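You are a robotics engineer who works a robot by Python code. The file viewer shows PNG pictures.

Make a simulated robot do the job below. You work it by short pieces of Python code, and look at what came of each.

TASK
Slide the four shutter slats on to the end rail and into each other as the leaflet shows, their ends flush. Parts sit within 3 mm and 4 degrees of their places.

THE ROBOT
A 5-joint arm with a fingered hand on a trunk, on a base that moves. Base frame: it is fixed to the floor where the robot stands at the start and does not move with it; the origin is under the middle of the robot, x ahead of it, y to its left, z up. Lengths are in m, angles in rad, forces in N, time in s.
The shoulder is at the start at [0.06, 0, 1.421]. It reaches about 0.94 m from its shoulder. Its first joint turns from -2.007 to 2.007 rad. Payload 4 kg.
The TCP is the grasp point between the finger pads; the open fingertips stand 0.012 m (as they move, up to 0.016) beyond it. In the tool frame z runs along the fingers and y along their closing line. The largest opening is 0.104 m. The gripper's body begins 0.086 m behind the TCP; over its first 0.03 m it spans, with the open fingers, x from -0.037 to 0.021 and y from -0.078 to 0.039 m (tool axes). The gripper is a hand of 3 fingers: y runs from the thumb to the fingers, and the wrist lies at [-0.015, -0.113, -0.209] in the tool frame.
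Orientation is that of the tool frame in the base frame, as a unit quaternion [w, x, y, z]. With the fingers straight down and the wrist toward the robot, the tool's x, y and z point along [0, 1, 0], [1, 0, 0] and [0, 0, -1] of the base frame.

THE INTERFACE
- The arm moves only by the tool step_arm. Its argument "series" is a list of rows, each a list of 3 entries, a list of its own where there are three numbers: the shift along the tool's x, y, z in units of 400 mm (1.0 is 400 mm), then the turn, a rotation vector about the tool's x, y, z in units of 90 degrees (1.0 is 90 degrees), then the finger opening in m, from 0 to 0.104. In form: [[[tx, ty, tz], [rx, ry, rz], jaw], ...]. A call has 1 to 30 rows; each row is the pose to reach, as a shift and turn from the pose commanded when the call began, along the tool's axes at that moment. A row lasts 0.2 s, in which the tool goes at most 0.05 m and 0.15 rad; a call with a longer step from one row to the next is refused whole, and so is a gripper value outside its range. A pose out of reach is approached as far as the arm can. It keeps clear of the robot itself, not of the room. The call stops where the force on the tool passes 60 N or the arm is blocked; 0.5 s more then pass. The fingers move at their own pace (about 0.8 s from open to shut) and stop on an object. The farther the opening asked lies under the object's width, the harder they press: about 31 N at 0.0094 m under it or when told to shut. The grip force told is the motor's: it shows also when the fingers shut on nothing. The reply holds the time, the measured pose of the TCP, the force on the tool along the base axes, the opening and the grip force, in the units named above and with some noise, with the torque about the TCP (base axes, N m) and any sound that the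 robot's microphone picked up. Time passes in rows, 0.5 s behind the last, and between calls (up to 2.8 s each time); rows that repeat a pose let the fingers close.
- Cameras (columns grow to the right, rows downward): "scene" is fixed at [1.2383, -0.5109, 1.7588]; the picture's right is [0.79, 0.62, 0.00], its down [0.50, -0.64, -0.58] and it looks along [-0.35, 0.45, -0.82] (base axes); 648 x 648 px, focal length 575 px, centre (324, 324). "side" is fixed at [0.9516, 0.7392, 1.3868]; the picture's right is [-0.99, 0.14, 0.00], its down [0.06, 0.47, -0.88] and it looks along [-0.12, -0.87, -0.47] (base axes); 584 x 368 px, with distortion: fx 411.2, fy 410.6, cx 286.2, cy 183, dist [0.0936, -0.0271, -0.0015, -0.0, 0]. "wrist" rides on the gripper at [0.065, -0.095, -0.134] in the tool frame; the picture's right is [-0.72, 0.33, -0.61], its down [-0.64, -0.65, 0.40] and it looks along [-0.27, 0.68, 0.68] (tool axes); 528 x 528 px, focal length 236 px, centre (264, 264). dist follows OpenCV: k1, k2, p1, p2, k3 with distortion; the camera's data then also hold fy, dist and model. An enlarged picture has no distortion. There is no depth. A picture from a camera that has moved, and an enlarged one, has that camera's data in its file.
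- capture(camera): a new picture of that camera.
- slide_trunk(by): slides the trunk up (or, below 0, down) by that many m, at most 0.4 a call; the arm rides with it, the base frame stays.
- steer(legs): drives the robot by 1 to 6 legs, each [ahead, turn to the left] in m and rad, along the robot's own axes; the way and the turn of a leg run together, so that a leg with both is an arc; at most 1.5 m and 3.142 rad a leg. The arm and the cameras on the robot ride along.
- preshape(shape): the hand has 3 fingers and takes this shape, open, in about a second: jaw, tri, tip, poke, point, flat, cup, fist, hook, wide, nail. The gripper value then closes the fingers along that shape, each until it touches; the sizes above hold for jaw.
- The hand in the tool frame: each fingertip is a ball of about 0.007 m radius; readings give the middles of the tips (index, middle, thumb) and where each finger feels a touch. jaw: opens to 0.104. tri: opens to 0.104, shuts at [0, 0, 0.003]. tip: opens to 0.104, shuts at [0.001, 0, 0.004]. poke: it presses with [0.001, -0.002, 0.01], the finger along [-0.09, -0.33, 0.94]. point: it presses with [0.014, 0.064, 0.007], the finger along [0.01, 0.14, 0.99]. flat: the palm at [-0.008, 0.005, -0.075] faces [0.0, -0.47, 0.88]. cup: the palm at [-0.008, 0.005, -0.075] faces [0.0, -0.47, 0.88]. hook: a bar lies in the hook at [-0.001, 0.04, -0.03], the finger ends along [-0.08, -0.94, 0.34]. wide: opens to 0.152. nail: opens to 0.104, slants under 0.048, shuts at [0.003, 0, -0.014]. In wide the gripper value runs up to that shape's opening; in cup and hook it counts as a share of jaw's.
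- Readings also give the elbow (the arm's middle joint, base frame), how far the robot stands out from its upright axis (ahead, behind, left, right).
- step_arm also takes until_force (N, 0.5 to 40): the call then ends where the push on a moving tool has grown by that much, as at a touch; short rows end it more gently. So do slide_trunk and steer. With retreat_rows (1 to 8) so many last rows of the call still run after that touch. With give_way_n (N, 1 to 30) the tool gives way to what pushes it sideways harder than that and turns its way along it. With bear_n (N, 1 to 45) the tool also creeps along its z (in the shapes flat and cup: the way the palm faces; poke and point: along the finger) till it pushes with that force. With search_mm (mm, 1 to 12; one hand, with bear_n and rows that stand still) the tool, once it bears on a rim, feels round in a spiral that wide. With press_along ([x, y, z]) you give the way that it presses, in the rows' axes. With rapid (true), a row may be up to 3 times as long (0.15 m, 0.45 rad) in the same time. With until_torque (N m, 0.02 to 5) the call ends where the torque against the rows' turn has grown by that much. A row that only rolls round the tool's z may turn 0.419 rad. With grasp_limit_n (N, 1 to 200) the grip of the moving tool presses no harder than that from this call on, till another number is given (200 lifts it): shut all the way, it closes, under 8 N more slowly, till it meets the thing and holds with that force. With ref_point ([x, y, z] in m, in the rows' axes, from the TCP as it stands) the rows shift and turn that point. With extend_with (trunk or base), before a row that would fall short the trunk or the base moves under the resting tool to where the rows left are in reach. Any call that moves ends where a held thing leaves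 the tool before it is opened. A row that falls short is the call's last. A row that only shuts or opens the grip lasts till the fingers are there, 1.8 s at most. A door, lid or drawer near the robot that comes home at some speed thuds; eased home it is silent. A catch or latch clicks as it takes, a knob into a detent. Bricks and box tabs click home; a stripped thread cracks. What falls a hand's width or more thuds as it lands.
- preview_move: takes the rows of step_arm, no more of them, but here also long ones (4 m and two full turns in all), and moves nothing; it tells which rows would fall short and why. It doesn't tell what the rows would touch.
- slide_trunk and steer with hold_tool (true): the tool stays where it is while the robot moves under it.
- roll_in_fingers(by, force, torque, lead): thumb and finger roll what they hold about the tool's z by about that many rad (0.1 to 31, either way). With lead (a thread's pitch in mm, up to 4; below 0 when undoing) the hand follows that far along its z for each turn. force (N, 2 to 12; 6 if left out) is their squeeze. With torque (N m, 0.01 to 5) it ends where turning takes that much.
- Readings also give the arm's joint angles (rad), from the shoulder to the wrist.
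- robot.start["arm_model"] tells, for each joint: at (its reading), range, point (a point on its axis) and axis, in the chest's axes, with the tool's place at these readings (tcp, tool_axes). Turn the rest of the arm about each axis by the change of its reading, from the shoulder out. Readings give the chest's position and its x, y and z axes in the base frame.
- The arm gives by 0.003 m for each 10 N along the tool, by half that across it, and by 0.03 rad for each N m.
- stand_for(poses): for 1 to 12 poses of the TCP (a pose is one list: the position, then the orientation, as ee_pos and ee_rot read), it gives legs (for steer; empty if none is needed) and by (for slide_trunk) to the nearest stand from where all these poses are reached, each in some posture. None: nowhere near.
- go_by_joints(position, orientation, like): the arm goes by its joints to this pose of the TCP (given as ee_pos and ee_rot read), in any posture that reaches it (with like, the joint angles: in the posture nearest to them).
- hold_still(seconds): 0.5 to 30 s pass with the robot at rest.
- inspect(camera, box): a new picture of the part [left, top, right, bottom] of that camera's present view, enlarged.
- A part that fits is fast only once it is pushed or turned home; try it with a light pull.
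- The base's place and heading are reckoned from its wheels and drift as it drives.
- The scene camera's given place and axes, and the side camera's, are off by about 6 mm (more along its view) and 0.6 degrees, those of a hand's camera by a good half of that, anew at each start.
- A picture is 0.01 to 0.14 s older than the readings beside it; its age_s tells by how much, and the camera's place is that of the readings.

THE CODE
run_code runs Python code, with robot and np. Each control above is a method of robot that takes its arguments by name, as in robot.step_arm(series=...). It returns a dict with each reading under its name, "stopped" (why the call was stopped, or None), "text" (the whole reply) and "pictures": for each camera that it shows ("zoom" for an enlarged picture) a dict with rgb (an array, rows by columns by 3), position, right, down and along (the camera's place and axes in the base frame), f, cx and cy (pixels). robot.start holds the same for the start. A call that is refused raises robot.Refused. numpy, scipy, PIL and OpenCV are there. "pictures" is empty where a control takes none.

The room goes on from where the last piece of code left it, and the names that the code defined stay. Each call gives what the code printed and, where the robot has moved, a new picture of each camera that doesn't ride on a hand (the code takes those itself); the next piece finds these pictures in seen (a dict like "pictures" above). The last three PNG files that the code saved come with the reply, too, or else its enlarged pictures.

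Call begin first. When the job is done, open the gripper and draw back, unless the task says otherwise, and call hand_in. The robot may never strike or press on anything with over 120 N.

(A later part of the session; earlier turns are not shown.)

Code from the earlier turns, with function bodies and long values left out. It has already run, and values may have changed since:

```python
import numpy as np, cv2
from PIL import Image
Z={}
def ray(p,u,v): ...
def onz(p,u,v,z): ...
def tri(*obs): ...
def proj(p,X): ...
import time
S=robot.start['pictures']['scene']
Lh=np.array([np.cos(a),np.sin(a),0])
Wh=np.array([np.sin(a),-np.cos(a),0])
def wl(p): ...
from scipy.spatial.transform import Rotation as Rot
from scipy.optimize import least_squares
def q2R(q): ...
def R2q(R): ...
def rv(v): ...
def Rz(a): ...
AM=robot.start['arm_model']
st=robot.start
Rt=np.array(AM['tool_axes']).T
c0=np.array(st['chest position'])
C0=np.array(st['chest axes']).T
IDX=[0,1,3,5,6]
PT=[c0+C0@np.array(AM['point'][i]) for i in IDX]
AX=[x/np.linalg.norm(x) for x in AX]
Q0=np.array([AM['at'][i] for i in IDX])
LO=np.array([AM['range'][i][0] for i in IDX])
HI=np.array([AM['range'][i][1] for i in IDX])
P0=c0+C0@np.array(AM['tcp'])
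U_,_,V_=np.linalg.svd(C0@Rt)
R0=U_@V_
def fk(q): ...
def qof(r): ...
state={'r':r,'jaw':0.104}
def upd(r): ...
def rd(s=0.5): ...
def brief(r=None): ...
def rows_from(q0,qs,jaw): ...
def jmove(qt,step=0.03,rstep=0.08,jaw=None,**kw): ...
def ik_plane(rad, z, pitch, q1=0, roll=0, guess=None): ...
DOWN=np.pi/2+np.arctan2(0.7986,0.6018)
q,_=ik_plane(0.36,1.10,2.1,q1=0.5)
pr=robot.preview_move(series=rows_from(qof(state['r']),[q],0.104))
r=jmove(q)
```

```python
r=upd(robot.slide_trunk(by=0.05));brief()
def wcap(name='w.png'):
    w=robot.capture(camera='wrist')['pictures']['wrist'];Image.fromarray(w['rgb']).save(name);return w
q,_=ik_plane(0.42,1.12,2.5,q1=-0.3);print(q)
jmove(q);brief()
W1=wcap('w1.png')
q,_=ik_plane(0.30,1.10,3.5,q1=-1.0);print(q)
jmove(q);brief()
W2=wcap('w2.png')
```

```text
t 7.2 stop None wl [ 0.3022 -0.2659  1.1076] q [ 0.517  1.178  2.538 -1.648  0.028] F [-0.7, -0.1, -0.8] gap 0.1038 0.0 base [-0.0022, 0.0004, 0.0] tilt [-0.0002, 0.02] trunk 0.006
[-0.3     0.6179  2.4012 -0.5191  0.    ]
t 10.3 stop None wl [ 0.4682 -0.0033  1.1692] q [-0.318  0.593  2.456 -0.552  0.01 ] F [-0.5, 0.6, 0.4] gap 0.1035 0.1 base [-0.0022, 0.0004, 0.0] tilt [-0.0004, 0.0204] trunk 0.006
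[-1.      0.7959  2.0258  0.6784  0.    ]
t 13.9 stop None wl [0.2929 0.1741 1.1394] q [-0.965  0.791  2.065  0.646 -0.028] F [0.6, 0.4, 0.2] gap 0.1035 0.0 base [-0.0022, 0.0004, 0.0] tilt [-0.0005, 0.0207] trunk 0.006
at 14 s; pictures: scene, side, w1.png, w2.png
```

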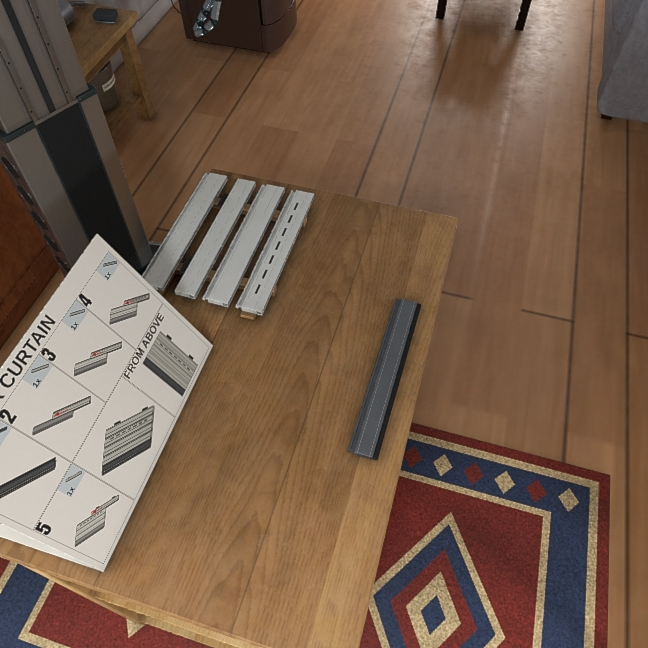

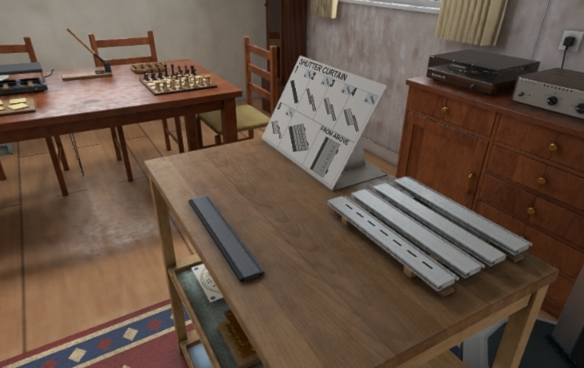

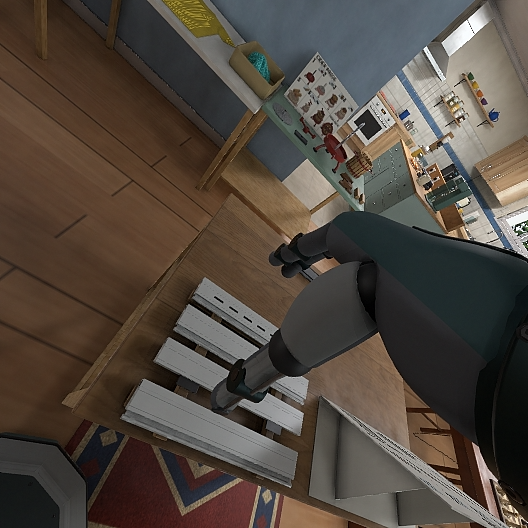

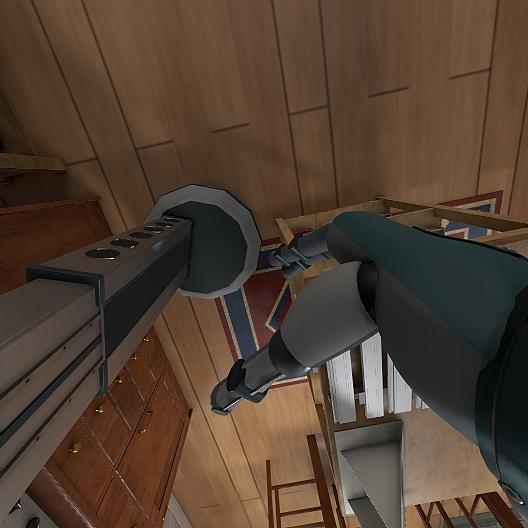

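```python
for n,(u,v,z) in {'rug corner near':(232,366,0),'rug edge near':(215,299,0),'rug far edge':(258,252,0),'rug end':(305,380,0),'base r':(260,240,0.1),'base top':(193,184,0.1),'base b':(212,299,0.1),'base l':(143,222,0.1),'base tl':(161,196,0.1),'base tr':(226,189,0.1),'base br':(242,289,0.1),'leg':(279,221,0),'cab':(100,197,0),'cab2':(193,410,0)}.items():
    p=onz(W2,u,v,z);print(n,p,wl(p))
r=rd();print(r['text'])
pr=robot.preview_move(series=[[[0,0,0],[0,0,0],0.104]]);print(pr['text'])
R=q2R(r['ee_rot']);print('meas tips',np.array(r['ee_pos'])+np.array(r['fingertips'])@R.T)
p,Rm=fk(qof(r));print('model tips',p+[-0.0022,0.0004,0.05]+np.array(r['fingertips'])@Rm.T)
z=robot.inspect(camera='wrist',box=[130,160,360,390])['pictures']['zoom']
```

```text
rug corner near [ 0.2561 -0.8786  0.    ] [-0.0758 -0.912   0.    ]
rug edge near [ 0.081  -0.3784 -0.    ] [-0.06   -0.3823 -0.    ]
rug far edge [ 0.287  -0.0363  0.    ] [ 0.2549 -0.1368  0.    ]
rug end [ 0.7918 -0.9284  0.    ] [ 0.4065 -1.1505  0.    ]
base r [0.2784 0.0601 0.1   ] [ 0.2815 -0.0436  0.1   ]
base top [-0.083   0.2726  0.1   ] [0.0202 0.2842 0.1   ]
base b [ 0.0731 -0.3242  0.1   ] [-0.0479 -0.3288  0.1   ]
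base l [-0.3088  0.0487  0.1   ] [-0.2709  0.1561  0.1   ]
base tl [-0.2274  0.19    0.1   ] [-0.1442  0.2589  0.1   ]
base tr [0.0727 0.2787 0.1   ] [0.1678 0.2342 0.1   ]
base br [ 0.23   -0.2343  0.1   ] [ 0.1308 -0.3011  0.1   ]
leg [0.369  0.1589 0.    ] [0.4014 0.0161 0.    ]
cab [-0.5662  0.1145  0.    ] [-0.4875  0.3098  0.    ]
cab2 [ 0.0282 -1.3329  0.    ] [-0.4513 -1.2545  0.    ]
time_s: 14.4
ee_pos: [0.2123, 0.2667, 1.1414]
ee_rot: [-0.14, 0.25, 0.835, -0.469]
force: [0.5, 0.1, -0.1]
mean force: [0.34, -0.04, 0.26]
wrist_torque: [-0.03, 0.0, -0.06]
finger_gap: 0.1035
grasp_force: 0.0
shape: jaw
fingertips: [[0.0062, 0.058, 0.0022], [-0.0112, 0.0594, 0.0046], [-0.0006, -0.0592, 0.0021]]
joint angles: [-0.962, 0.791, 0.0, 2.063, 0.0, 0.649, -0.031]
elbow: [0.2132, 0.2179, 1.6802]
trunk travel left (down, up): [-0.984, 0.006]
robot x, y, heading: [-0.0022, 0.0004, 0.0]
stands out: [0.351, 0.286, 0.422, 0.326]
chest position: [-0.001, 0.0296, 1.4697]
chest axes: [[1.0, -0.0002, 0.0002], [0.0002, 0.9998, -0.0205], [-0.0002, 0.0205, 0.9998]]
every row is in reach
fingertips at the last pose, as now bent (base frame): [[0.226, 0.291, 1.089], [0.24, 0.281, 1.088], [0.198, 0.238, 1.19]]
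meas tips [[0.2227 0.2937 1.0907]
 [0.2365 0.2831 1.0883]
 [0.1949 0.2391 1.1909]]
model tips [[0.2218 0.2727 1.0971]
 [0.2356 0.2621 1.0944]
 [0.1941 0.2161 1.1961]]
at 14 s; pictures: scene, side, 043_zoom.png
```

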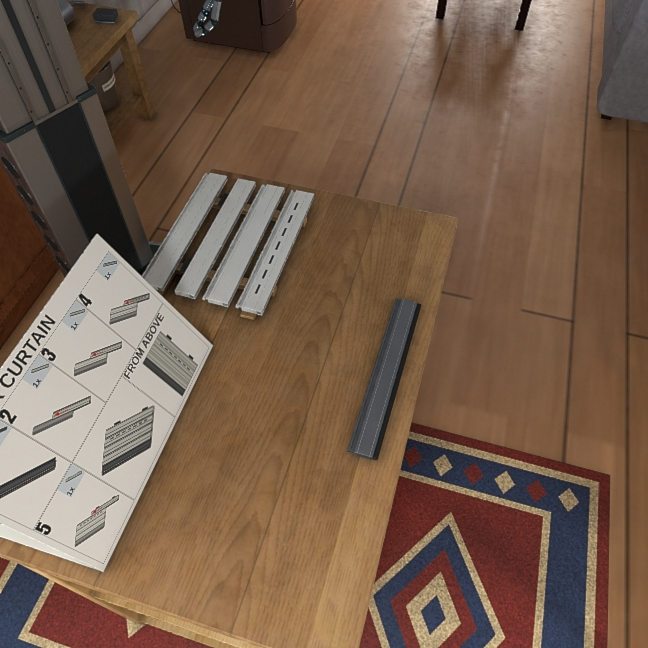

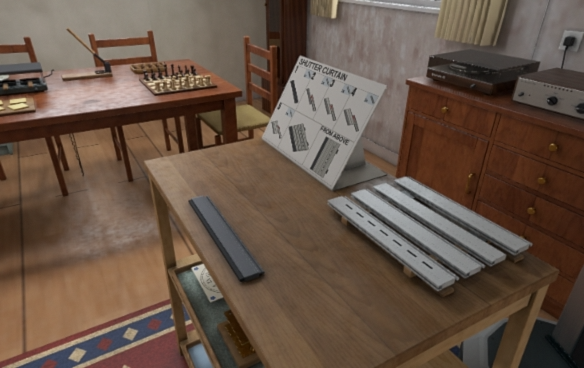

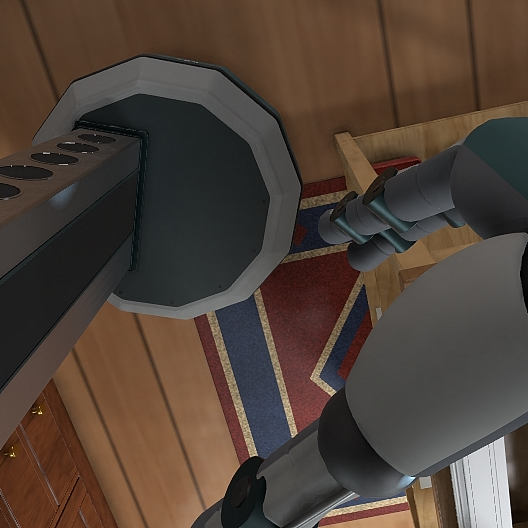

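```python
q,_=ik_plane(0.38,1.10,DOWN,q1=0.0);print(q)
jmove(q);brief();rd();brief()
print(state['r']['stands out'])
r=upd(robot.steer(legs=[[0,np.radians(99)]]));print(r['text'])
```

```text
[ 0.      0.6704  2.5019 -0.6765  0.    ]
t 17.6 stop None wl [ 0.424  -0.0066  1.1192] q [-0.304  0.705  2.375 -0.309  0.016] F [0.6, 1.1, 0.6] gap 0.1035 0.0 base [-0.0022, 0.0004, 0.0] tilt [-0.0001, 0.0205] trunk 0.006
t 18.1 stop None wl [ 0.4239 -0.0069  1.1193] q [-0.304  0.705  2.375 -0.309  0.016] F [0.17, -0.11, -0.12] gap 0.1035 0.1 base [-0.0022, 0.0004, 0.0] tilt [-0.0002, 0.0204] trunk 0.006
[0.485, 0.286, 0.329, 0.326]
time_s: 23.4
ee_pos: [-0.2189, 0.3643, 1.1198]
ee_rot: [0.04, -0.239, 0.961, -0.134]
force: [0.8, 0.3, -0.1]
wrist_torque: [0.01, 0.02, 0.0]
finger_gap: 0.1035
grasp_force: 0.0
shape: jaw
fingertips: [[0.0062, 0.058, 0.0022], [-0.0112, 0.0594, 0.0046], [-0.0006, -0.0592, 0.0021]]
joint angles: [-0.304, 0.703, 0.0, 2.377, 0.0, -0.309, 0.014]
elbow: [-0.1311, 0.2755, 1.7039]
trunk travel left (down, up): [-0.982, 0.008]
robot x, y, heading: [0.0004, -0.0017, 1.773]
stands out: [0.487, 0.286, 0.329, 0.326]
chest position: [-0.026, -0.0019, 1.4702]
chest axes: [[-0.1973, 0.9804, -0.0018], [-0.9802, -0.1973, -0.0179], [-0.018, -0.0017, 0.9998]]
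at 23 s; pictures: scene, side
```

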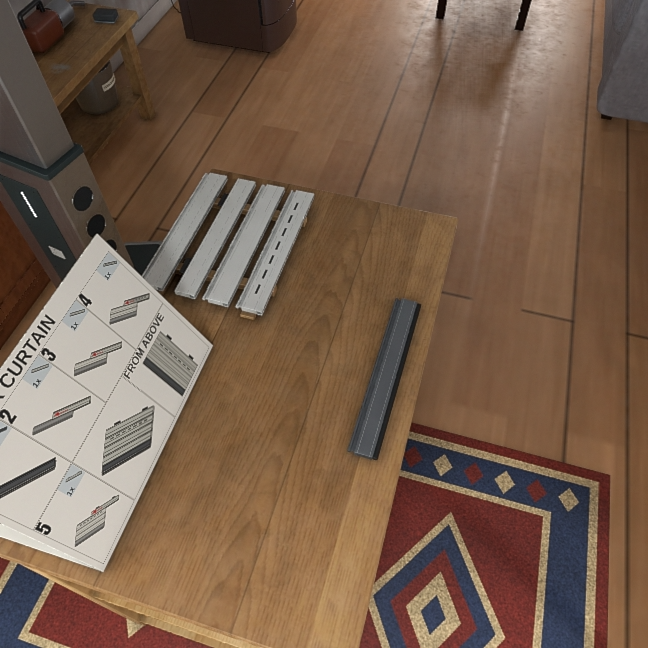

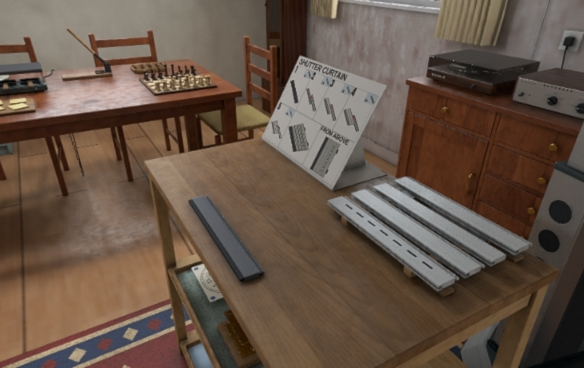

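```python
KNOWN={'stopped','text','time_s','ee_pos','ee_rot','force','mean force','wrist_torque','finger_gap','grasp_force','shape','fingertips','joint angles','elbow','trunk travel left (down, up)','robot x, y, heading','stands out','chest position','chest axes','pictures'}
def upd(r):
    if 'ee_pos' in r: state['r']=r
    ex={k:v for k,v in r.items() if k not in KNOWN}
    if ex: print('  EXTRA',ex)
    if r.get('stopped'): print('  STOPPED',r['stopped'])
    return r
def basewl():
    x,y,h=state['r']['robot x, y, heading'];p=wl(np.array([x,y,0]));return p[0],p[1],h-np.radians(21)
r=upd(robot.steer(legs=[[-0.25,0]]));brief();print(basewl())
r=upd(robot.steer(legs=[[0,np.radians(35)-basewl()[2]]]));brief();print(basewl())
print(r['text'])
```

```text
t 25.6 stop None wl [-0.1127  0.1758  1.119 ] q [-0.302  0.703  2.375 -0.309  0.014] F [-0.8, 0.3, 0.4] gap 0.1035 0.0 base [0.0471, -0.2414, 1.763] tilt [-0.0186, -0.0035] trunk 0.008
(np.float64(-0.04253838493221728), np.float64(-0.24224544538000814), np.float64(1.3964808570811906))
t 28.1 stop None wl [0.194  0.1125 1.1187] q [-0.302  0.703  2.377 -0.309  0.019] F [0.2, -0.2, -0.6] gap 0.1035 0.0 base [0.0477, -0.2401, 1.006] tilt [-0.0176, 0.0108] trunk 0.008
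(np.float64(-0.041512358341910076), np.float64(-0.24124681159528896), np.float64(0.6394808570811907))
time_s: 28.1
ee_pos: [0.1408, 0.1745, 1.1187]
ee_rot: [-0.014, 0.141, 0.98, -0.139]
force: [0.2, -0.2, -0.6]
wrist_torque: [-0.01, -0.01, 0.0]
finger_gap: 0.1035
grasp_force: 0.0
shape: jaw
fingertips: [[0.0062, 0.058, 0.0022], [-0.0112, 0.0594, 0.0046], [-0.0006, -0.0592, 0.0021]]
joint angles: [-0.302, 0.703, 0.0, 2.377, 0.0, -0.309, 0.019]
elbow: [0.1489, 0.0478, 1.7061]
trunk travel left (down, up): [-0.982, 0.008]
robot x, y, heading: [0.0477, -0.2401, 1.006]
stands out: [0.484, 0.286, 0.33, 0.326]
chest position: [0.0228, -0.2249, 1.4704]
chest axes: [[0.5379, 0.843, 0.0004], [-0.8429, 0.5377, -0.0207], [-0.0176, 0.0108, 0.9998]]
at 28 s; pictures: scene, side
```

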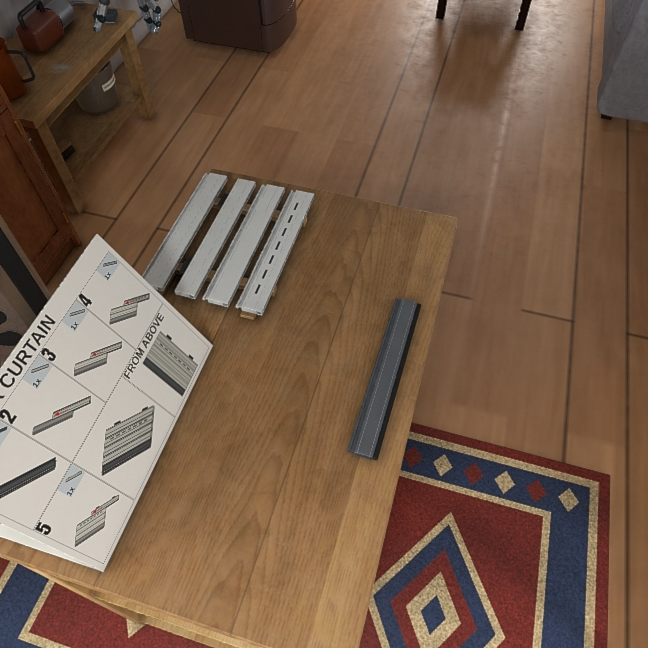

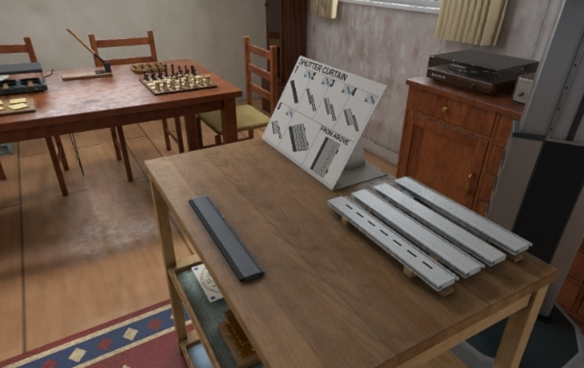

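```python
def WL(w,l,z): return w*Wh+l*Lh+np.array([0,0,z])
def orth(M):
    U,_,V=np.linalg.svd(M);return U@V
def body(r=None):
    r=r or state['r']
    Rb=orth(np.array(r['chest axes']).T);p,R=fk(qof(r))
    return Rb,np.array(r['ee_pos'])-Rb@p
def fkw(q,B):
    p,R=fk(q);return B[0]@p+B[1],B[0]@R
def ikw(pos,B,q0,pt=(0,0,0),up_t=(0,0,-1),up_w=(0,0,1)):
    pt=np.array(pt,float);up_t=np.array(up_t,float);up_w=np.array(up_w,float)
    def f(q):
        p,R=fkw(q,B);return np.r_[p+R@pt-pos,0.3*(R@up_t-up_w)]
    s=least_squares(f,q0,xtol=1e-12,ftol=1e-12);q=s.x
    assert s.cost<1e-9,('no ik',s.cost,q)
    assert np.all(q>LO+0.02) and np.all(q<HI-0.04),('limit',q)
    return q
def toolinfo(r=None):
    r=r or state['r'];R=q2R(r['ee_rot'])
    y=R[:,1];print('   yaw(deg)',round(np.degrees(np.arctan2(y@Lh,y@Wh)),2),'x.z',round(R[2,0],4),'y.z',round(R[2,1],4))
B=body();q=ikw(WL(0.46,-0.174,1.10),B,np.array([0.6,0.7,2.3,-0.5,0]));print(q)
pr=robot.preview_move(series=rows_from(qof(state['r']),[q],0.104));print(pr['text'])
jmove(q);brief();toolinfo()
rd();brief();toolinfo()
```

```text
[ 0.6423  0.889   2.1675 -0.5477  0.0271]
every row is in reach
fingertips at the last pose, as now bent (base frame): [[0.563, 0.023, 1.088], [0.57, 0.008, 1.087], [0.455, -0.022, 1.091]]
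  EXTRA {"joints allow a turn about the tool's z of": [0.0, 0.0]}
t 31.7 stop None wl [ 0.4759 -0.1679  1.0935] q [ 0.627  0.916  2.101 -0.494  0.047] F [-0.6, 0.4, 0.7] gap 0.1035 0.1 base [0.0477, -0.2401, 1.006] tilt [-0.0167, 0.0098] trunk 0.008
   yaw(deg) -1.52 x.z 0.0124 y.z -0.0137
t 32.2 stop None wl [ 0.4755 -0.168   1.0933] q [ 0.628  0.918  2.103 -0.497  0.044] F [0.03, 0.17, 0.35] gap 0.1035 0.1 base [0.0477, -0.2401, 1.006] tilt [-0.0169, 0.0102] trunk 0.008
   yaw(deg) -1.53 x.z 0.0108 y.z -0.0125
at 32 s; pictures: scene, side
```

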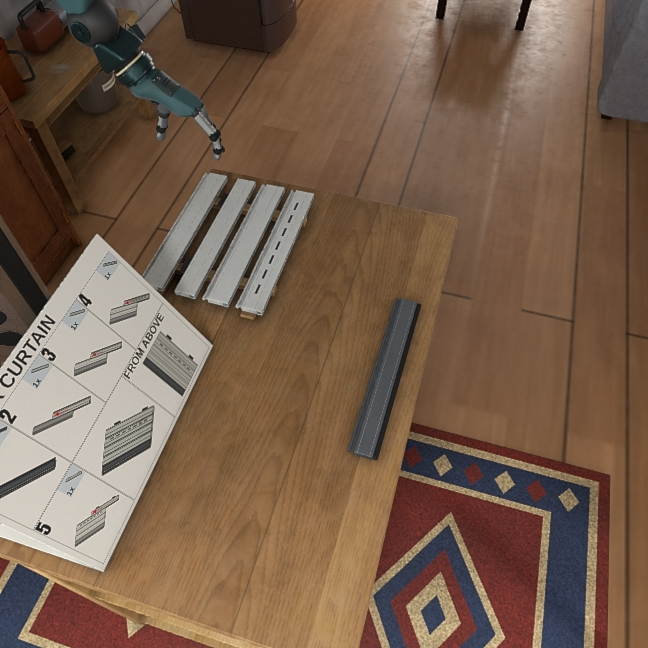

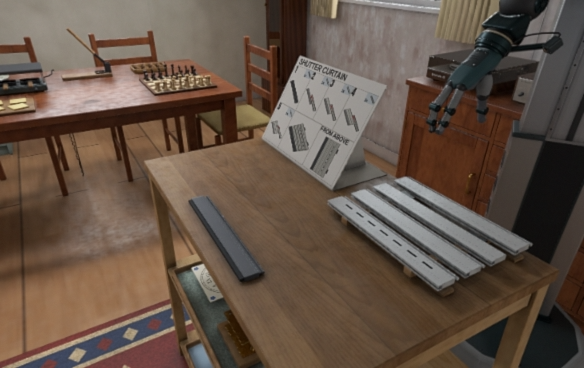

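```python
def getcmd(verbose=False):
    tips=np.array(state['r']['fingertips']);A=[];Bq=[]
    for d in [(0,0,0),(2.0,0,0),(0,2.0,0),(0,0,-2.0),(-2.0,0,0),(0,-2.0,0),(0,0,2.0)]:
        pr=robot.preview_move(series=[[[x/0.4 for x in d],[0,0,0],state['jaw']]])
        t=np.array(pr['fingertips at the last pose, as now bent (base frame)'])
        A+=list(tips+np.array(d));Bq+=list(t)
    A=np.array(A);Bq=np.array(Bq);a=A.mean(0);b=Bq.mean(0)
    R=orth((Bq-b).T@(A-a));p=b-R@a
    if verbose: print('res',np.abs(A@R.T+p-Bq).max())
    return p,R
t0=time.time();pc,Rc=getcmd(True);print(time.time()-t0)
r=rd();Rm=q2R(r['ee_rot'])
print(wl(pc),wl(np.array(r['ee_pos'])),'rot meas-cmd (tool axes)',Rot.from_matrix(Rc.T@Rm).as_rotvec())
p,R=fkw(qof(r),body());print('model-meas',Rot.from_matrix(Rm.T@R).as_rotvec()); print(r['time_s'])
```

```text
Traceback (most recent call last):
  File "code17", line 11, in <module>
    t0=time.time();pc,Rc=getcmd(True);print(time.time()-t0)
                         ~~~~~~^^^^^^
  File "code17", line 4, in getcmd
    pr=robot.preview_move(series=[[[x/0.4 for x in d],[0,0,0],state['jaw']]])
Refused: 5.0 is not a number from -3.75 to 3.75
at 32 s; pictures: scene, side
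```

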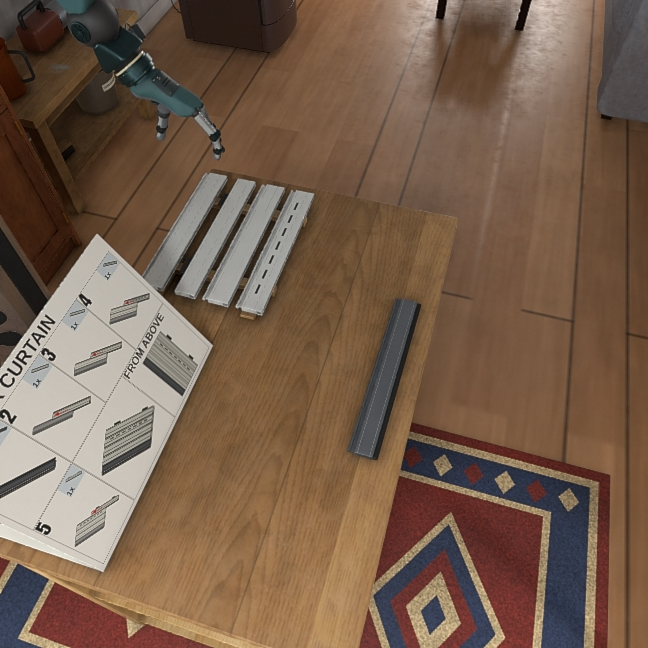

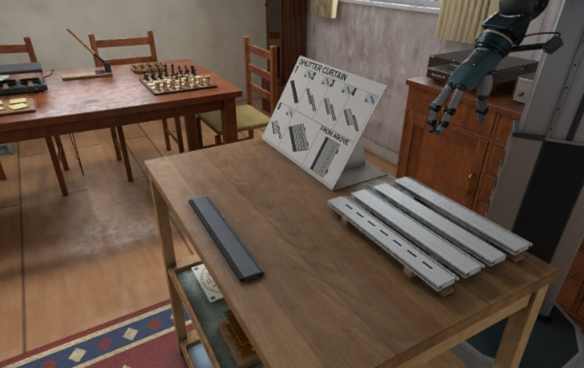

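```python
def getcmd(verbose=False,D=1.0):
    tips=np.array(state['r']['fingertips']);A=[];Bq=[]
    for d in [(0,0,0),(D,0,0),(0,D,0),(0,0,-D)]:
        pr=robot.preview_move(series=[[[x/0.4 for x in d],[0,0,0],state['jaw']]])
        t=np.array(pr['fingertips at the last pose, as now bent (base frame)'])
        A+=list(tips+np.array(d));Bq+=list(t)
    A=np.array(A);Bq=np.array(Bq);a=A.mean(0);b=Bq.mean(0)
    R=orth((Bq-b).T@(A-a));p=b-R@a
    if verbose: print('res',np.abs(A@R.T+p-Bq).max())
    return p,R
t0=time.time();pc,Rc=getcmd(True);print(time.time()-t0)
r=rd();Rm=q2R(r['ee_rot'])
print(wl(pc),wl(np.array(r['ee_pos'])),'rot meas-cmd (tool axes)',Rot.from_matrix(Rc.T@Rm).as_rotvec())
p,R=fkw(qof(r),body());print('model-meas',Rot.from_matrix(Rm.T@R).as_rotvec()); print(r['time_s'])
```

```text
res 0.001140572614622748
1.911508560180664
[ 0.476  -0.1847  1.0922] [ 0.4756 -0.1677  1.0937] rot meas-cmd (tool axes) [-0.0012 -0.0004  0.005 ]
model-meas [ 0.0008 -0.0013 -0.0003]
32.7
at 33 s; pictures: scene, side
```

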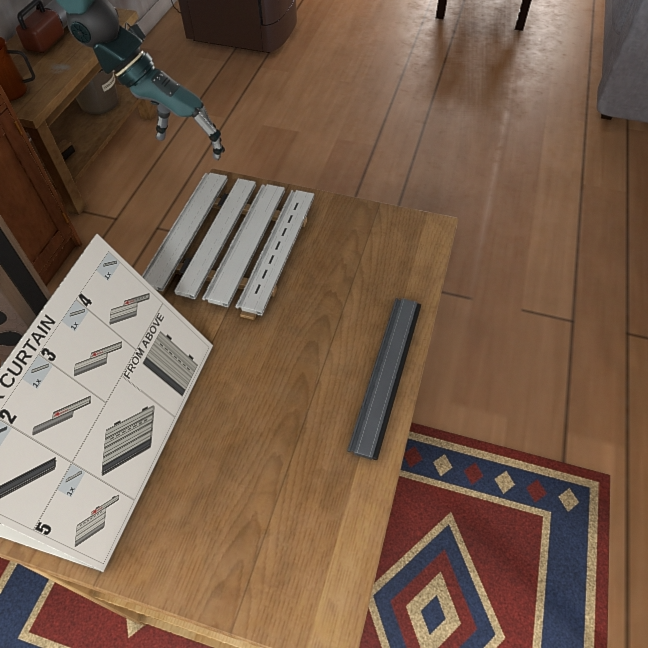

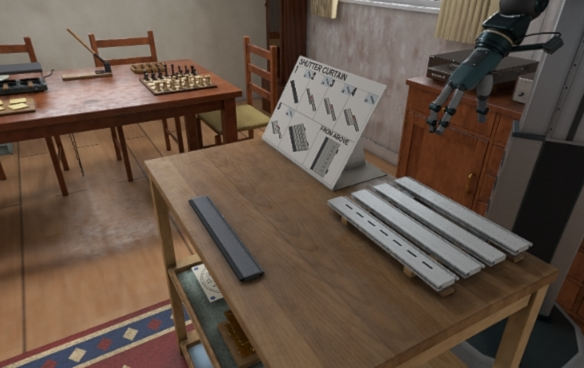

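```python
from scipy.spatial.transform import Slerp
def send(poses,jaw=None,cmd=None,**kw):
    pc,Rc=cmd if cmd is not None else getcmd()
    jaw=state['jaw'] if jaw is None else jaw
    rows=[]
    for k,(p,R) in enumerate(poses):
        j=jaw[k] if hasattr(jaw,'__len__') else jaw
        rows.append([[float(x) for x in Rc.T@(p-pc)/0.4],[float(x) for x in Rot.from_matrix(Rc.T@R).as_rotvec()/(np.pi/2)],float(j)])
    state['jaw']=rows[-1][2]
    r=upd(robot.step_arm(series=rows,**kw));state['goal']=poses[-1]
    return r
def goto(pos,step=0.025,jaw=None,hold=1,pt=(0,0,0),up_t=(0,0,-1),up_w=(0,0,1),**kw):
    B=body();q0=qof(state['r']);p0,R0_=fkw(q0,B);pt=np.array(pt,float);s=p0+R0_@pt
    u0=R0_@np.array(up_t,float);up_w=np.array(up_w,float)
    n=int(min(29-hold,max(1,np.ceil(np.linalg.norm(pos-s)/step),np.ceil(np.linalg.norm(u0-up_w)/0.04))))
    poses=[];q=q0
    for k in range(1,n+1):
        u=u0+(up_w-u0)*k/n;u/=np.linalg.norm(u)
        q=ikw(s+(pos-s)*k/n,B,q,pt,up_t,u);poses.append(fkw(q,B))
    poses+=[poses[-1]]*hold;state['qgoal']=q
    return send(poses,jaw,**kw)
def err():
    r=state['r'];p,R=state['goal']
    print('   err wl mm',wl(np.array(r['ee_pos'])-p)*1000,'rot mrad',Rot.from_matrix(R.T@q2R(r['ee_rot'])).as_rotvec()*1000,'dq',(qof(r)-state['qgoal'])*1000)
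goto(WL(0.46,-0.174,1.08));brief();toolinfo();err()
rd();err()
goto(WL(0.52,-0.174,1.02));brief();toolinfo();err()
rd();err()
pc,Rc=getcmd();print(wl(pc-state['goal'][0])*1000,Rot.from_matrix(state['goal'][1].T@Rc).as_rotvec()*1000)
W3=wcap()
```

```text
EXTRA {'out of reach, approached as far as the arm can': "row 1 (row 1: the arm can't take that pose from this posture; short by 0.012 m and 0.035 rad)", "joints allow a turn about the tool's z of": [0.0, 0.0]}
t 33.1 stop None wl [ 0.468  -0.1634  1.0881] q [ 0.618  0.93   2.121 -0.536  0.044] F [-0.1, -0.2, -0.9] gap 0.1035 0.2 base [0.0477, -0.2401, 1.006] tilt [-0.0172, 0.0108] trunk 0.008
   yaw(deg) -0.89 x.z 0.007 y.z -0.0074
   err wl mm [ 8.0363 10.6191  8.1   ] rot mrad [ 7.3922  7.0199 -7.8518] dq [-21.5173 -23.0529 -18.6026  48.4718  17.6939]
   err wl mm [ 7.5554 10.4824  7.6   ] rot mrad [ 8.5438  8.6541 -7.8518] dq [-19.5173 -23.0529 -18.6026  48.4718  17.6939]
  EXTRA {'out of reach, approached as far as the arm can': "row 1 (row 1: the arm can't take that pose from this posture; short by 0.013 m and 0.017 rad)", "joints allow a turn about the tool's z of": [0.0, 0.0]}
t 34.2 stop None wl [ 0.4727 -0.1587  1.0822] q [ 0.609  0.956  2.093 -0.536  0.054] F [0.7, 0.3, 0.3] gap 0.1035 0.0 base [0.0477, -0.2401, 1.006] tilt [-0.0168, 0.011] trunk 0.008
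   yaw(deg) -0.89 x.z 0.0143 y.z -0.0075
   err wl mm [-47.2928  15.253   62.2   ] rot mrad [ 7.5733 14.2283 -7.1509] dq [ -29.4169 -208.1251  257.6645  -44.7712   27.1965]
   err wl mm [-47.8313  15.2455  62.5   ] rot mrad [ 4.7876 13.7447 -7.151 ] dq [ -29.4169 -209.1251  257.6645  -46.7712   29.1965]
[-45.6582  -0.5702  57.674 ] [  7.6926  27.0985 -15.8988]
at 35 s; pictures: scene, side, w.png
```

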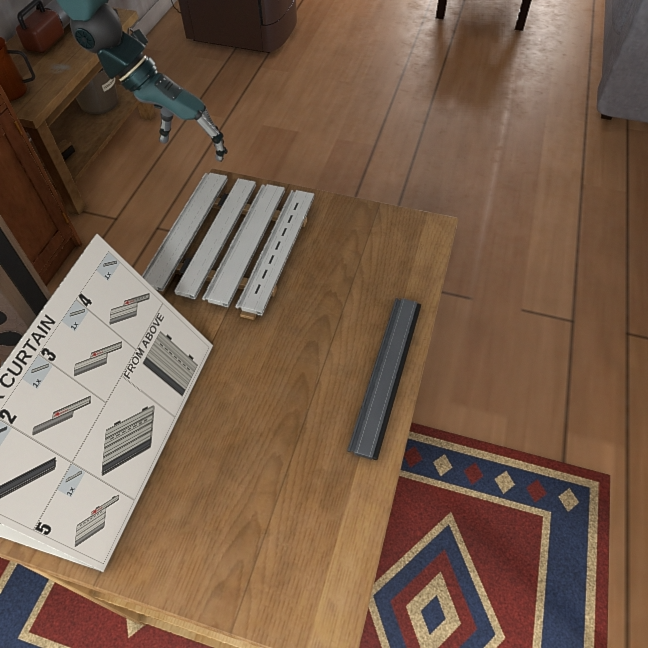

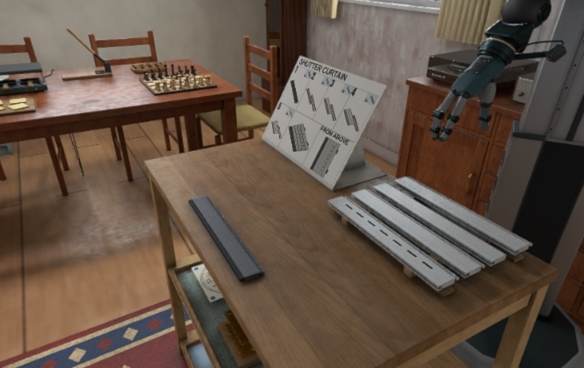

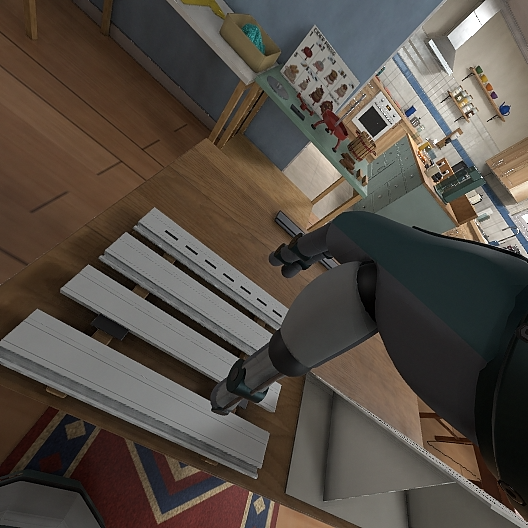

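```python
def nombody(r=None):
    r=r or state['r'];x,y,h=r['robot x, y, heading']
    return Rz(h),np.array([x,y,0.056-r['trunk travel left (down, up)'][1]])
def fitq(p,R,B,q0,w=0.3):
    def f(q):
        p2,R2=fkw(q,B);return np.r_[p2-p,w*Rot.from_matrix(R.T@R2).as_rotvec()]
    s=least_squares(f,q0,xtol=1e-12,ftol=1e-12);return s.x,s.fun
r=rd();pc,Rc=getcmd()
print('cmd',wl(pc),'meas',wl(np.array(r['ee_pos'])),Rot.from_matrix(Rc.T@q2R(r['ee_rot'])).as_rotvec())
print('q meas',qof(r))
print('nominal',fitq(pc,Rc,nombody(),qof(r)))
print('tilted',fitq(pc,Rc,body(),qof(r)))
print(nombody()[1],body()[1],r['robot x, y, heading'],np.arctan2(r['chest axes'][0][1],r['chest axes'][0][0]))
# how far sideways may a row go before it falls short?
for dx in [-0.04,-0.03,-0.02,-0.015,-0.01,-0.005,0,0.005,0.01,0.015,0.02,0.03,0.04]:
    pr=robot.preview_move(series=[[[dx/0.4,0,0.01/0.4],[0,0,0],0.104]]);print(dx,pr['text'].split('\n')[0][:150])
```

```text
cmd [ 0.4743 -0.1746  1.0777] meas [ 0.4725 -0.1585  1.0821] [-0.0034 -0.0106  0.0087]
q meas [ 0.609  0.956  2.091 -0.538  0.056]
nominal (array([ 0.6108,  0.9439,  2.1372, -0.5783,  0.0447]), array([-0.    ,  0.0001, -0.    , -0.    , -0.0002,  0.0001]))
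tilted (array([ 0.6343,  0.9692,  2.0761, -0.5304,  0.0324]), array([-0.0011,  0.0028, -0.    , -0.0003, -0.0071,  0.0049]))
[ 0.0477 -0.2401  0.048 ] [ 0.0459 -0.2419  0.0493] [0.0477, -0.2401, 1.006] 1.0037909975451922
-0.04 would fall short: row 1 (row 1: the arm can't take that pose from this posture; short by 0.023 m and 0.017 rad; no clear posture reaches the last pose
-0.03 would fall short: row 1 (row 1: the arm can't take that pose from this posture; short by 0.012 m and 0.017 rad; no clear posture reaches the last pose
-0.02 every row is in reach
-0.015 every row is in reach
-0.01 every row is in reach
-0.005 every row is in reach
0 every row is in reach
0.005 every row is in reach
0.01 every row is in reach
0.015 every row is in reach
0.02 every row is in reach
0.03 would fall short: row 1 (row 1: the arm can't take that pose from this posture; short by 0.013 m and 0.017 rad; no clear posture reaches the last pose
0.04 would fall short: row 1 (row 1: the arm can't take that pose from this posture; short by 0.023 m and 0.017 rad; no clear posture reaches the last pose
at 35 s; pictures: scene, side
```

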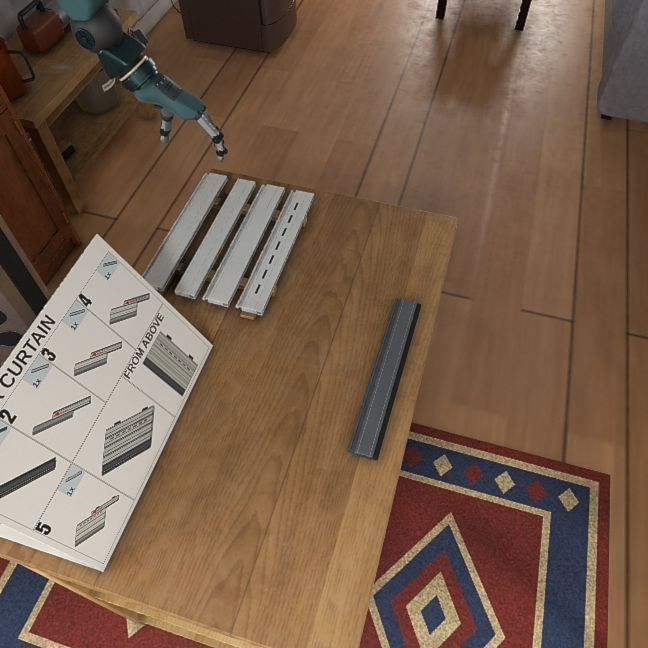

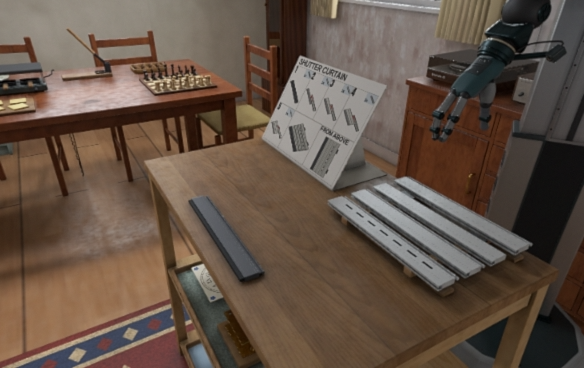

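```python
def meas(r=None):
    r=r or state['r'];return np.array(r['ee_pos']),q2R(r['ee_rot'])
def avgmeas(n=3):
    ps=[];Rs=[]
    for i in range(n):
        p,R=meas(rd());ps.append(p);Rs.append(R)
    state['m']=(np.mean(ps,0),orth(np.sum(Rs,0)));return state['m']
def plan(pos,cmd,m,step=0.025,pt=(0,0,0),up_t=(0,0,-1),up_w=(0,0,1),keep=False,nmax=28,via=None):
    # rows on the upright robot's manifold so that the measured point pt gets to pos and up_t to up_w
    pc,Rc=cmd;pm,Rm=m;pt=np.array(pt,float);up_t=np.array(up_t,float);up_w=np.array(up_w,float)
    B=nombody();q,res=fitq(pc,Rc,B,qof(state['r']))
    s=pc+Rc@pt;e=s+(pos-(pm+Rm@pt))
    u0=Rc@up_t;u1=u0.copy() if keep else u0+(up_w-Rm@up_t);u1/=np.linalg.norm(u1)
    n=int(min(nmax,max(1,np.ceil(np.linalg.norm(e-s)/step),np.ceil(np.linalg.norm(u0-u1)/0.04))))
    poses=[]
    for k in range(1,n+1):
        u=u0+(u1-u0)*k/n;u/=np.linalg.norm(u)
        q=ikw(s+(e-s)*k/n,B,q,pt,up_t,u);poses.append(fkw(q,B))
    state['qgoal']=q
    return poses
def goto(pos,step=0.025,jaw=None,hold=1,pt=(0,0,0),up_t=(0,0,-1),up_w=(0,0,1),keep=False,m=None,**kw):
    cmd=getcmd();m=m or meas()
    poses=plan(pos,cmd,m,step,pt,up_t,up_w,keep,29-hold)
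    state['want']=(pos,np.array(pt,float))
    return send(poses+[poses[-1]]*hold,jaw,cmd,**kw)
def err(m=None):
    p,R=m or meas();pos,pt=state['want'];y=R[:,1]
    print('   err mm',np.round(wl(p+R@pt-pos)*1000,1),'yaw',round(np.degrees(np.arctan2(y@Lh,y@Wh)),2),'x.z',round(R[2,0],4),'y.z',round(R[2,1],4),'meas-cmd',np.round(wl(p-state['goal'][0])*1000,1),np.round(Rot.from_matrix(state['goal'][1].T@R).as_rotvec()*1000,1))
goto(WL(0.52,-0.174,1.02));brief();err()
for i in range(3): rd();err()
goto(WL(0.52,-0.174,1.02));brief();err()
for i in range(3): rd();err()
```

```text
EXTRA {"joints allow a turn about the tool's z of": [0.0, 0.0]}
t 36.5 stop None wl [ 0.5206 -0.1754  1.0176] q [ 0.641  1.175  1.826 -0.49   0.024] F [-0.3, 0.7, -0.2] gap 0.1035 0.0 base [0.0477, -0.2401, 1.006] tilt [-0.0173, 0.0105] trunk 0.008
   err mm [ 0.6 -1.4 -2.4] yaw -1.21 x.z -0.0016 y.z 0.0012 meas-cmd [-1.3 14.6  2. ] [ -4.6 -12.2   4.7]
   err mm [ 0.7 -1.6 -2.5] yaw -1.21 x.z -0.0012 y.z -0.0016 meas-cmd [-1.2 14.5  1.9] [ -1.9 -11.7   4.7]
   err mm [ 0.7 -1.5 -2.5] yaw -1.21 x.z -0.0012 y.z -0.0016 meas-cmd [-1.2 14.6  1.9] [ -1.9 -11.7   4.7]
   err mm [ 0.7 -1.5 -2.5] yaw -1.21 x.z -0.0012 y.z -0.0016 meas-cmd [-1.2 14.6  1.9] [ -1.9 -11.7   4.7]
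  EXTRA {"joints allow a turn about the tool's z of": [0.0, 0.0]}
t 38.5 stop None wl [ 0.5187 -0.1735  1.0206] q [ 0.637  1.166  1.838 -0.494  0.028] F [0.2, -0.1, -0.1] gap 0.1035 0.0 base [0.0477, -0.2401, 1.006] tilt [-0.0172, 0.0106] trunk 0.008
   err mm [-1.3  0.5  0.6] yaw -1.05 x.z -0.0016 y.z 0.0011 meas-cmd [-2.5 15.2  2.6] [ -3.  -13.2   3.1]
   err mm [-1.   0.6  0.7] yaw -1.05 x.z -0.0016 y.z 0.0011 meas-cmd [-2.1 15.2  2.7] [ -3.  -13.2   3.1]
   err mm [-0.9  0.5  0.7] yaw -1.05 x.z -0.0016 y.z 0.0011 meas-cmd [-2.  15.2  2.7] [ -3.  -13.2   3.1]
   err mm [-0.9  0.5  0.7] yaw -1.05 x.z -0.0016 y.z 0.0011 meas-cmd [-2.  15.2  2.7] [ -3.  -13.2   3.1]
at 40 s; pictures: scene, side
```

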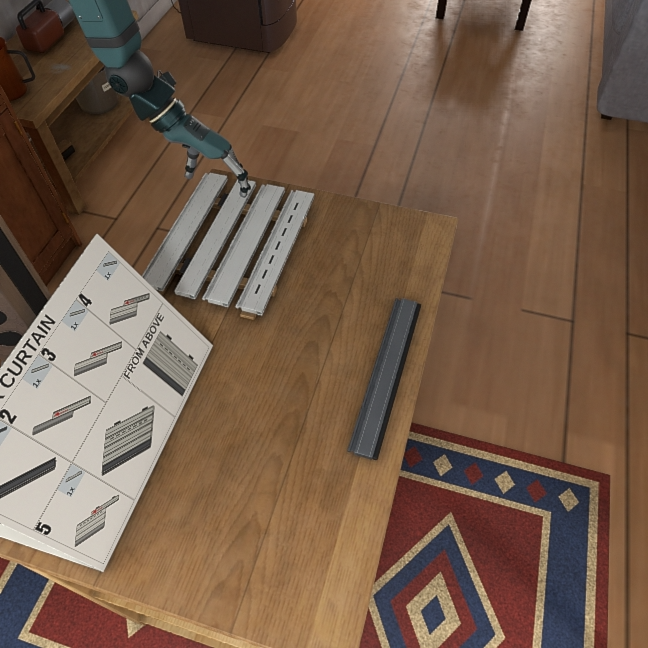

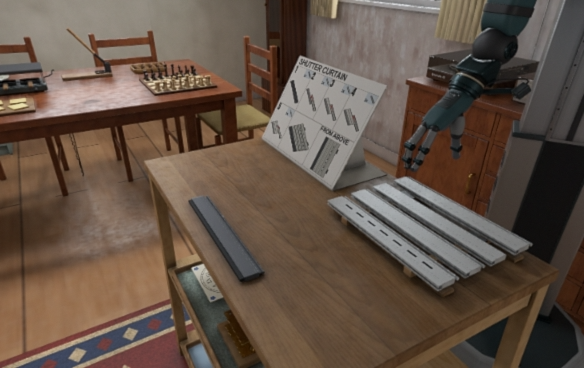

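```python
def zoom(cam,X,mag=6,name=None,base=None):
    # enlarged picture around the world point X
    if cam=='wrist':
        base=base or robot.capture(camera='wrist')['pictures']['wrist'];w=h=528
        u,v=proj(base,X)
    elif cam=='scene':
        base=S;w=h=648;u,v=proj(base,X)
    else:
        base=robot.start['pictures']['side'];w,h=584,368
        Xc=np.array([base['right'],base['down'],base['along']])@(X-base['position'])
        uv,_=cv2.projectPoints(Xc.reshape(1,3),np.zeros(3),np.zeros(3),np.array([[base['f'],0,base['cx']],[0,base['fy'],base['cy']],[0,0,1]]),base['dist']);u,v=uv.ravel()
    bw,bh=w/mag,h/mag
    l=int(round(min(max(u-bw/2,0),w-bw)));t=int(round(min(max(v-bh/2,0),h-bh)))
    z=robot.inspect(camera=cam,box=[l,t,int(l+round(bw)),int(t+round(bh))])['pictures']['zoom']
    if name: Image.fromarray(z['rgb']).save(name)
    return z
def upd(r):
    if 'ee_pos' in r: state['r']=r
    ex={k:v for k,v in r.items() if k not in KNOWN and not k.startswith('joints allow')}
    if ex: print('  EXTRA',ex)
    if r.get('stopped'): print('  STOPPED',r['stopped'])
    return r
goto(WL(0.50,0.06,0.96));rd();brief();err()
W4=wcap('w.png')
za=zoom('wrist',WL(0.452,-0.007,0.885),name='z1.png',base=W4)
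zb=zoom('wrist',WL(0.415,-0.007,0.885),name='z2.png',base=W4)
```

```text
t 42.9 stop None wl [0.4946 0.0623 0.9599] q [ 0.199  1.356  1.588 -0.449  0.037] F [-0.13, 0.15, -0.29] gap 0.1035 0.2 base [0.0477, -0.2401, 1.006] tilt [-0.0173, 0.0109] trunk 0.008
   err mm [-5.4  2.3 -0.1] yaw 23.46 x.z 0.0034 y.z 0.0029 meas-cmd [-7.4 17.5  2.5] [ -0.1 -10.1  10.8]
at 43 s; pictures: scene, side, w.png, z1.png, z2.png
```

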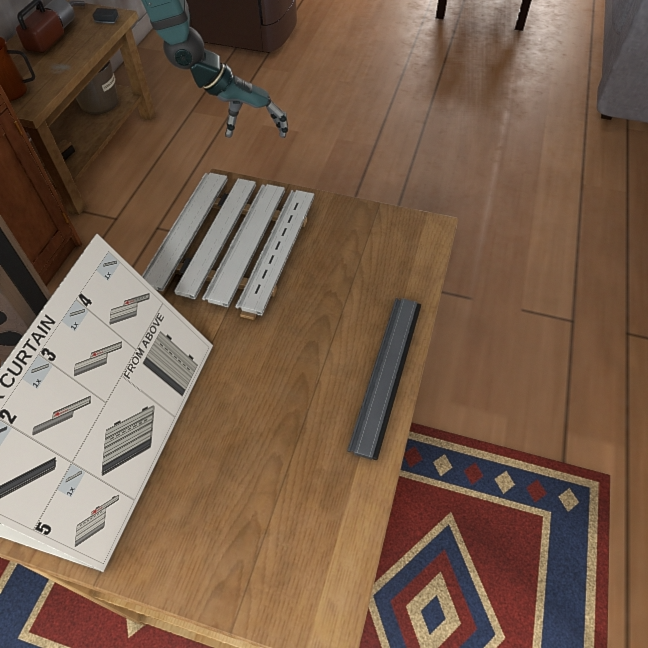

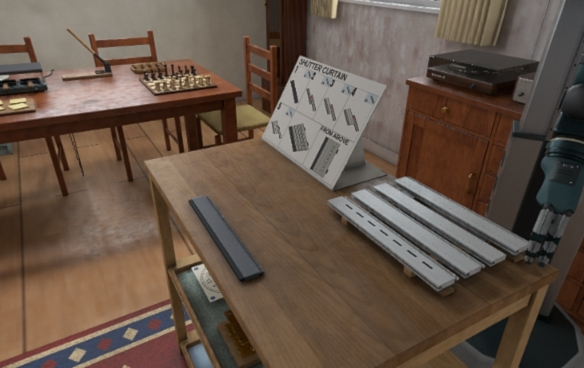

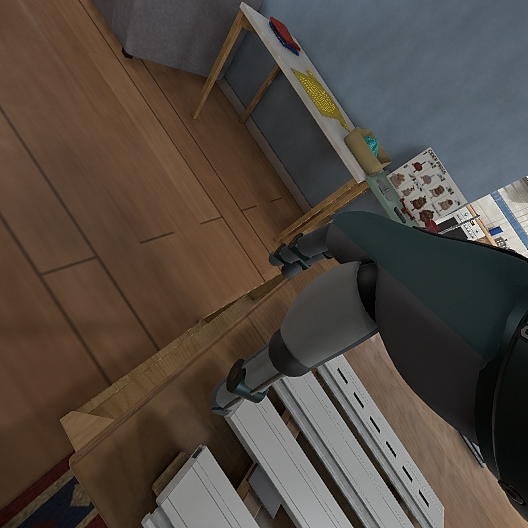

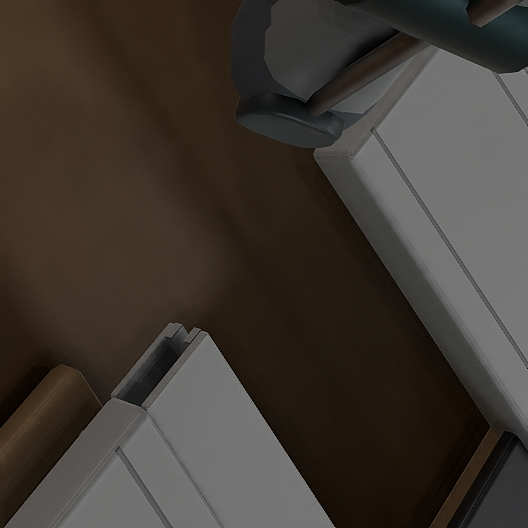

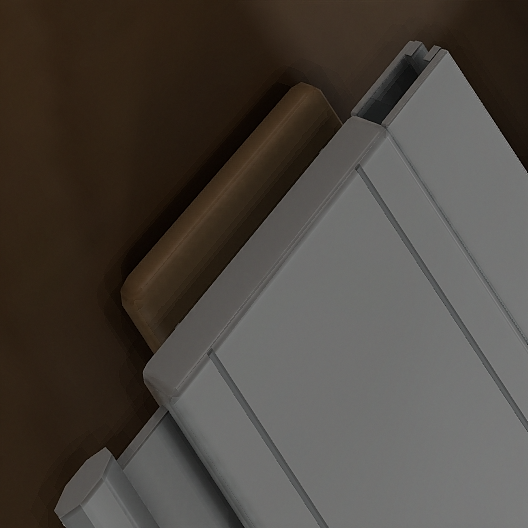

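```python
CAMP=np.array([0.065,-0.095,-0.134])
p_,R_=meas();CAMR=orth(R_.T@np.array([W4['right'],W4['down'],W4['along']]).T);CAMP=R_.T@(W4['position']-p_);print(CAMP,CAMR.T)
def camat(q,B):
    p,R=fkw(q,B);Rc=R@CAMR
    return dict(position=p+R@CAMP,right=Rc[:,0],down=Rc[:,1],along=Rc[:,2],f=236.,cx=264.,cy=264.)
X=WL(0.445,-0.007,0.885);B=body()
def f(q):
    c=camat(q,B);p,R=fkw(q,B);uv=proj(c,X)
    want=X+WL(0,0.19,0.07)
    tips=p+np.array([[0,0.06,0.01],[0,-0.06,0.01]])@R.T
    return np.r_[(c['position']-want)*10,(uv-[130,400])/400,np.maximum(0,0.93-tips[:,2])*30]
for g in [[0,1.4,1.5,-0.4,0.8],[0,1.4,1.5,0.3,-0.8],[0,1.4,1.5,0.5,0.0],[0,1.4,1.5,-0.4,1.5]]:
    s=least_squares(f,g,bounds=(LO+0.1,HI-0.1));p,R=fkw(s.x,B);c=camat(s.x,B)
    print(s.x,round(s.cost,4),wl(p),wl(c['position']),proj(c,X))
```

```text
[ 0.0645 -0.0946 -0.1334] [[-0.718   0.3259 -0.6151]
 [-0.6418 -0.6522  0.4035]
 [-0.2696  0.6844  0.6774]]
[ 0.1121  1.5119  1.2059 -0.2105 -0.2525] 0.9133 [0.5369 0.1303 0.9354] [0.4116 0.1341 1.0586] [116.8324 640.2889]
[ 0.1121  1.5118  1.2059 -0.2105 -0.2525] 0.9133 [0.5369 0.1302 0.9354] [0.4116 0.1341 1.0586] [116.8454 640.26  ]
[ 0.1121  1.5118  1.2059 -0.2105 -0.2525] 0.9133 [0.5369 0.1302 0.9354] [0.4116 0.1341 1.0586] [116.8449 640.2613]
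[ 0.1121  1.5119  1.2059 -0.2105 -0.2525] 0.9133 [0.5369 0.1303 0.9354] [0.4116 0.1341 1.0586] [116.8431 640.2806]
at 43 s; pictures: none, as the robot has not moved
```

```python
def crop(p,box,s=6,name='c.png',gain=1.0):
    im=p['rgb'][box[1]:box[3],box[0]:box[2]]
    im=cv2.resize(im,None,fx=s,fy=s,interpolation=cv2.INTER_CUBIC)
    im=np.clip(im.astype(float)*gain,0,255).astype(np.uint8)
    if name: Image.fromarray(im).save(name)
    return im
crop(Z['a'],[300,355,460,430],6,'c1.png',1.3)
crop(Z['b'],[90,205,250,325],6,'c2.png',1.8)
crop(za,[95,305,235,445],6,'c3.png',2.0);
```

```text
at 43 s; pictures: c1.png, c2.png, c3.png
```

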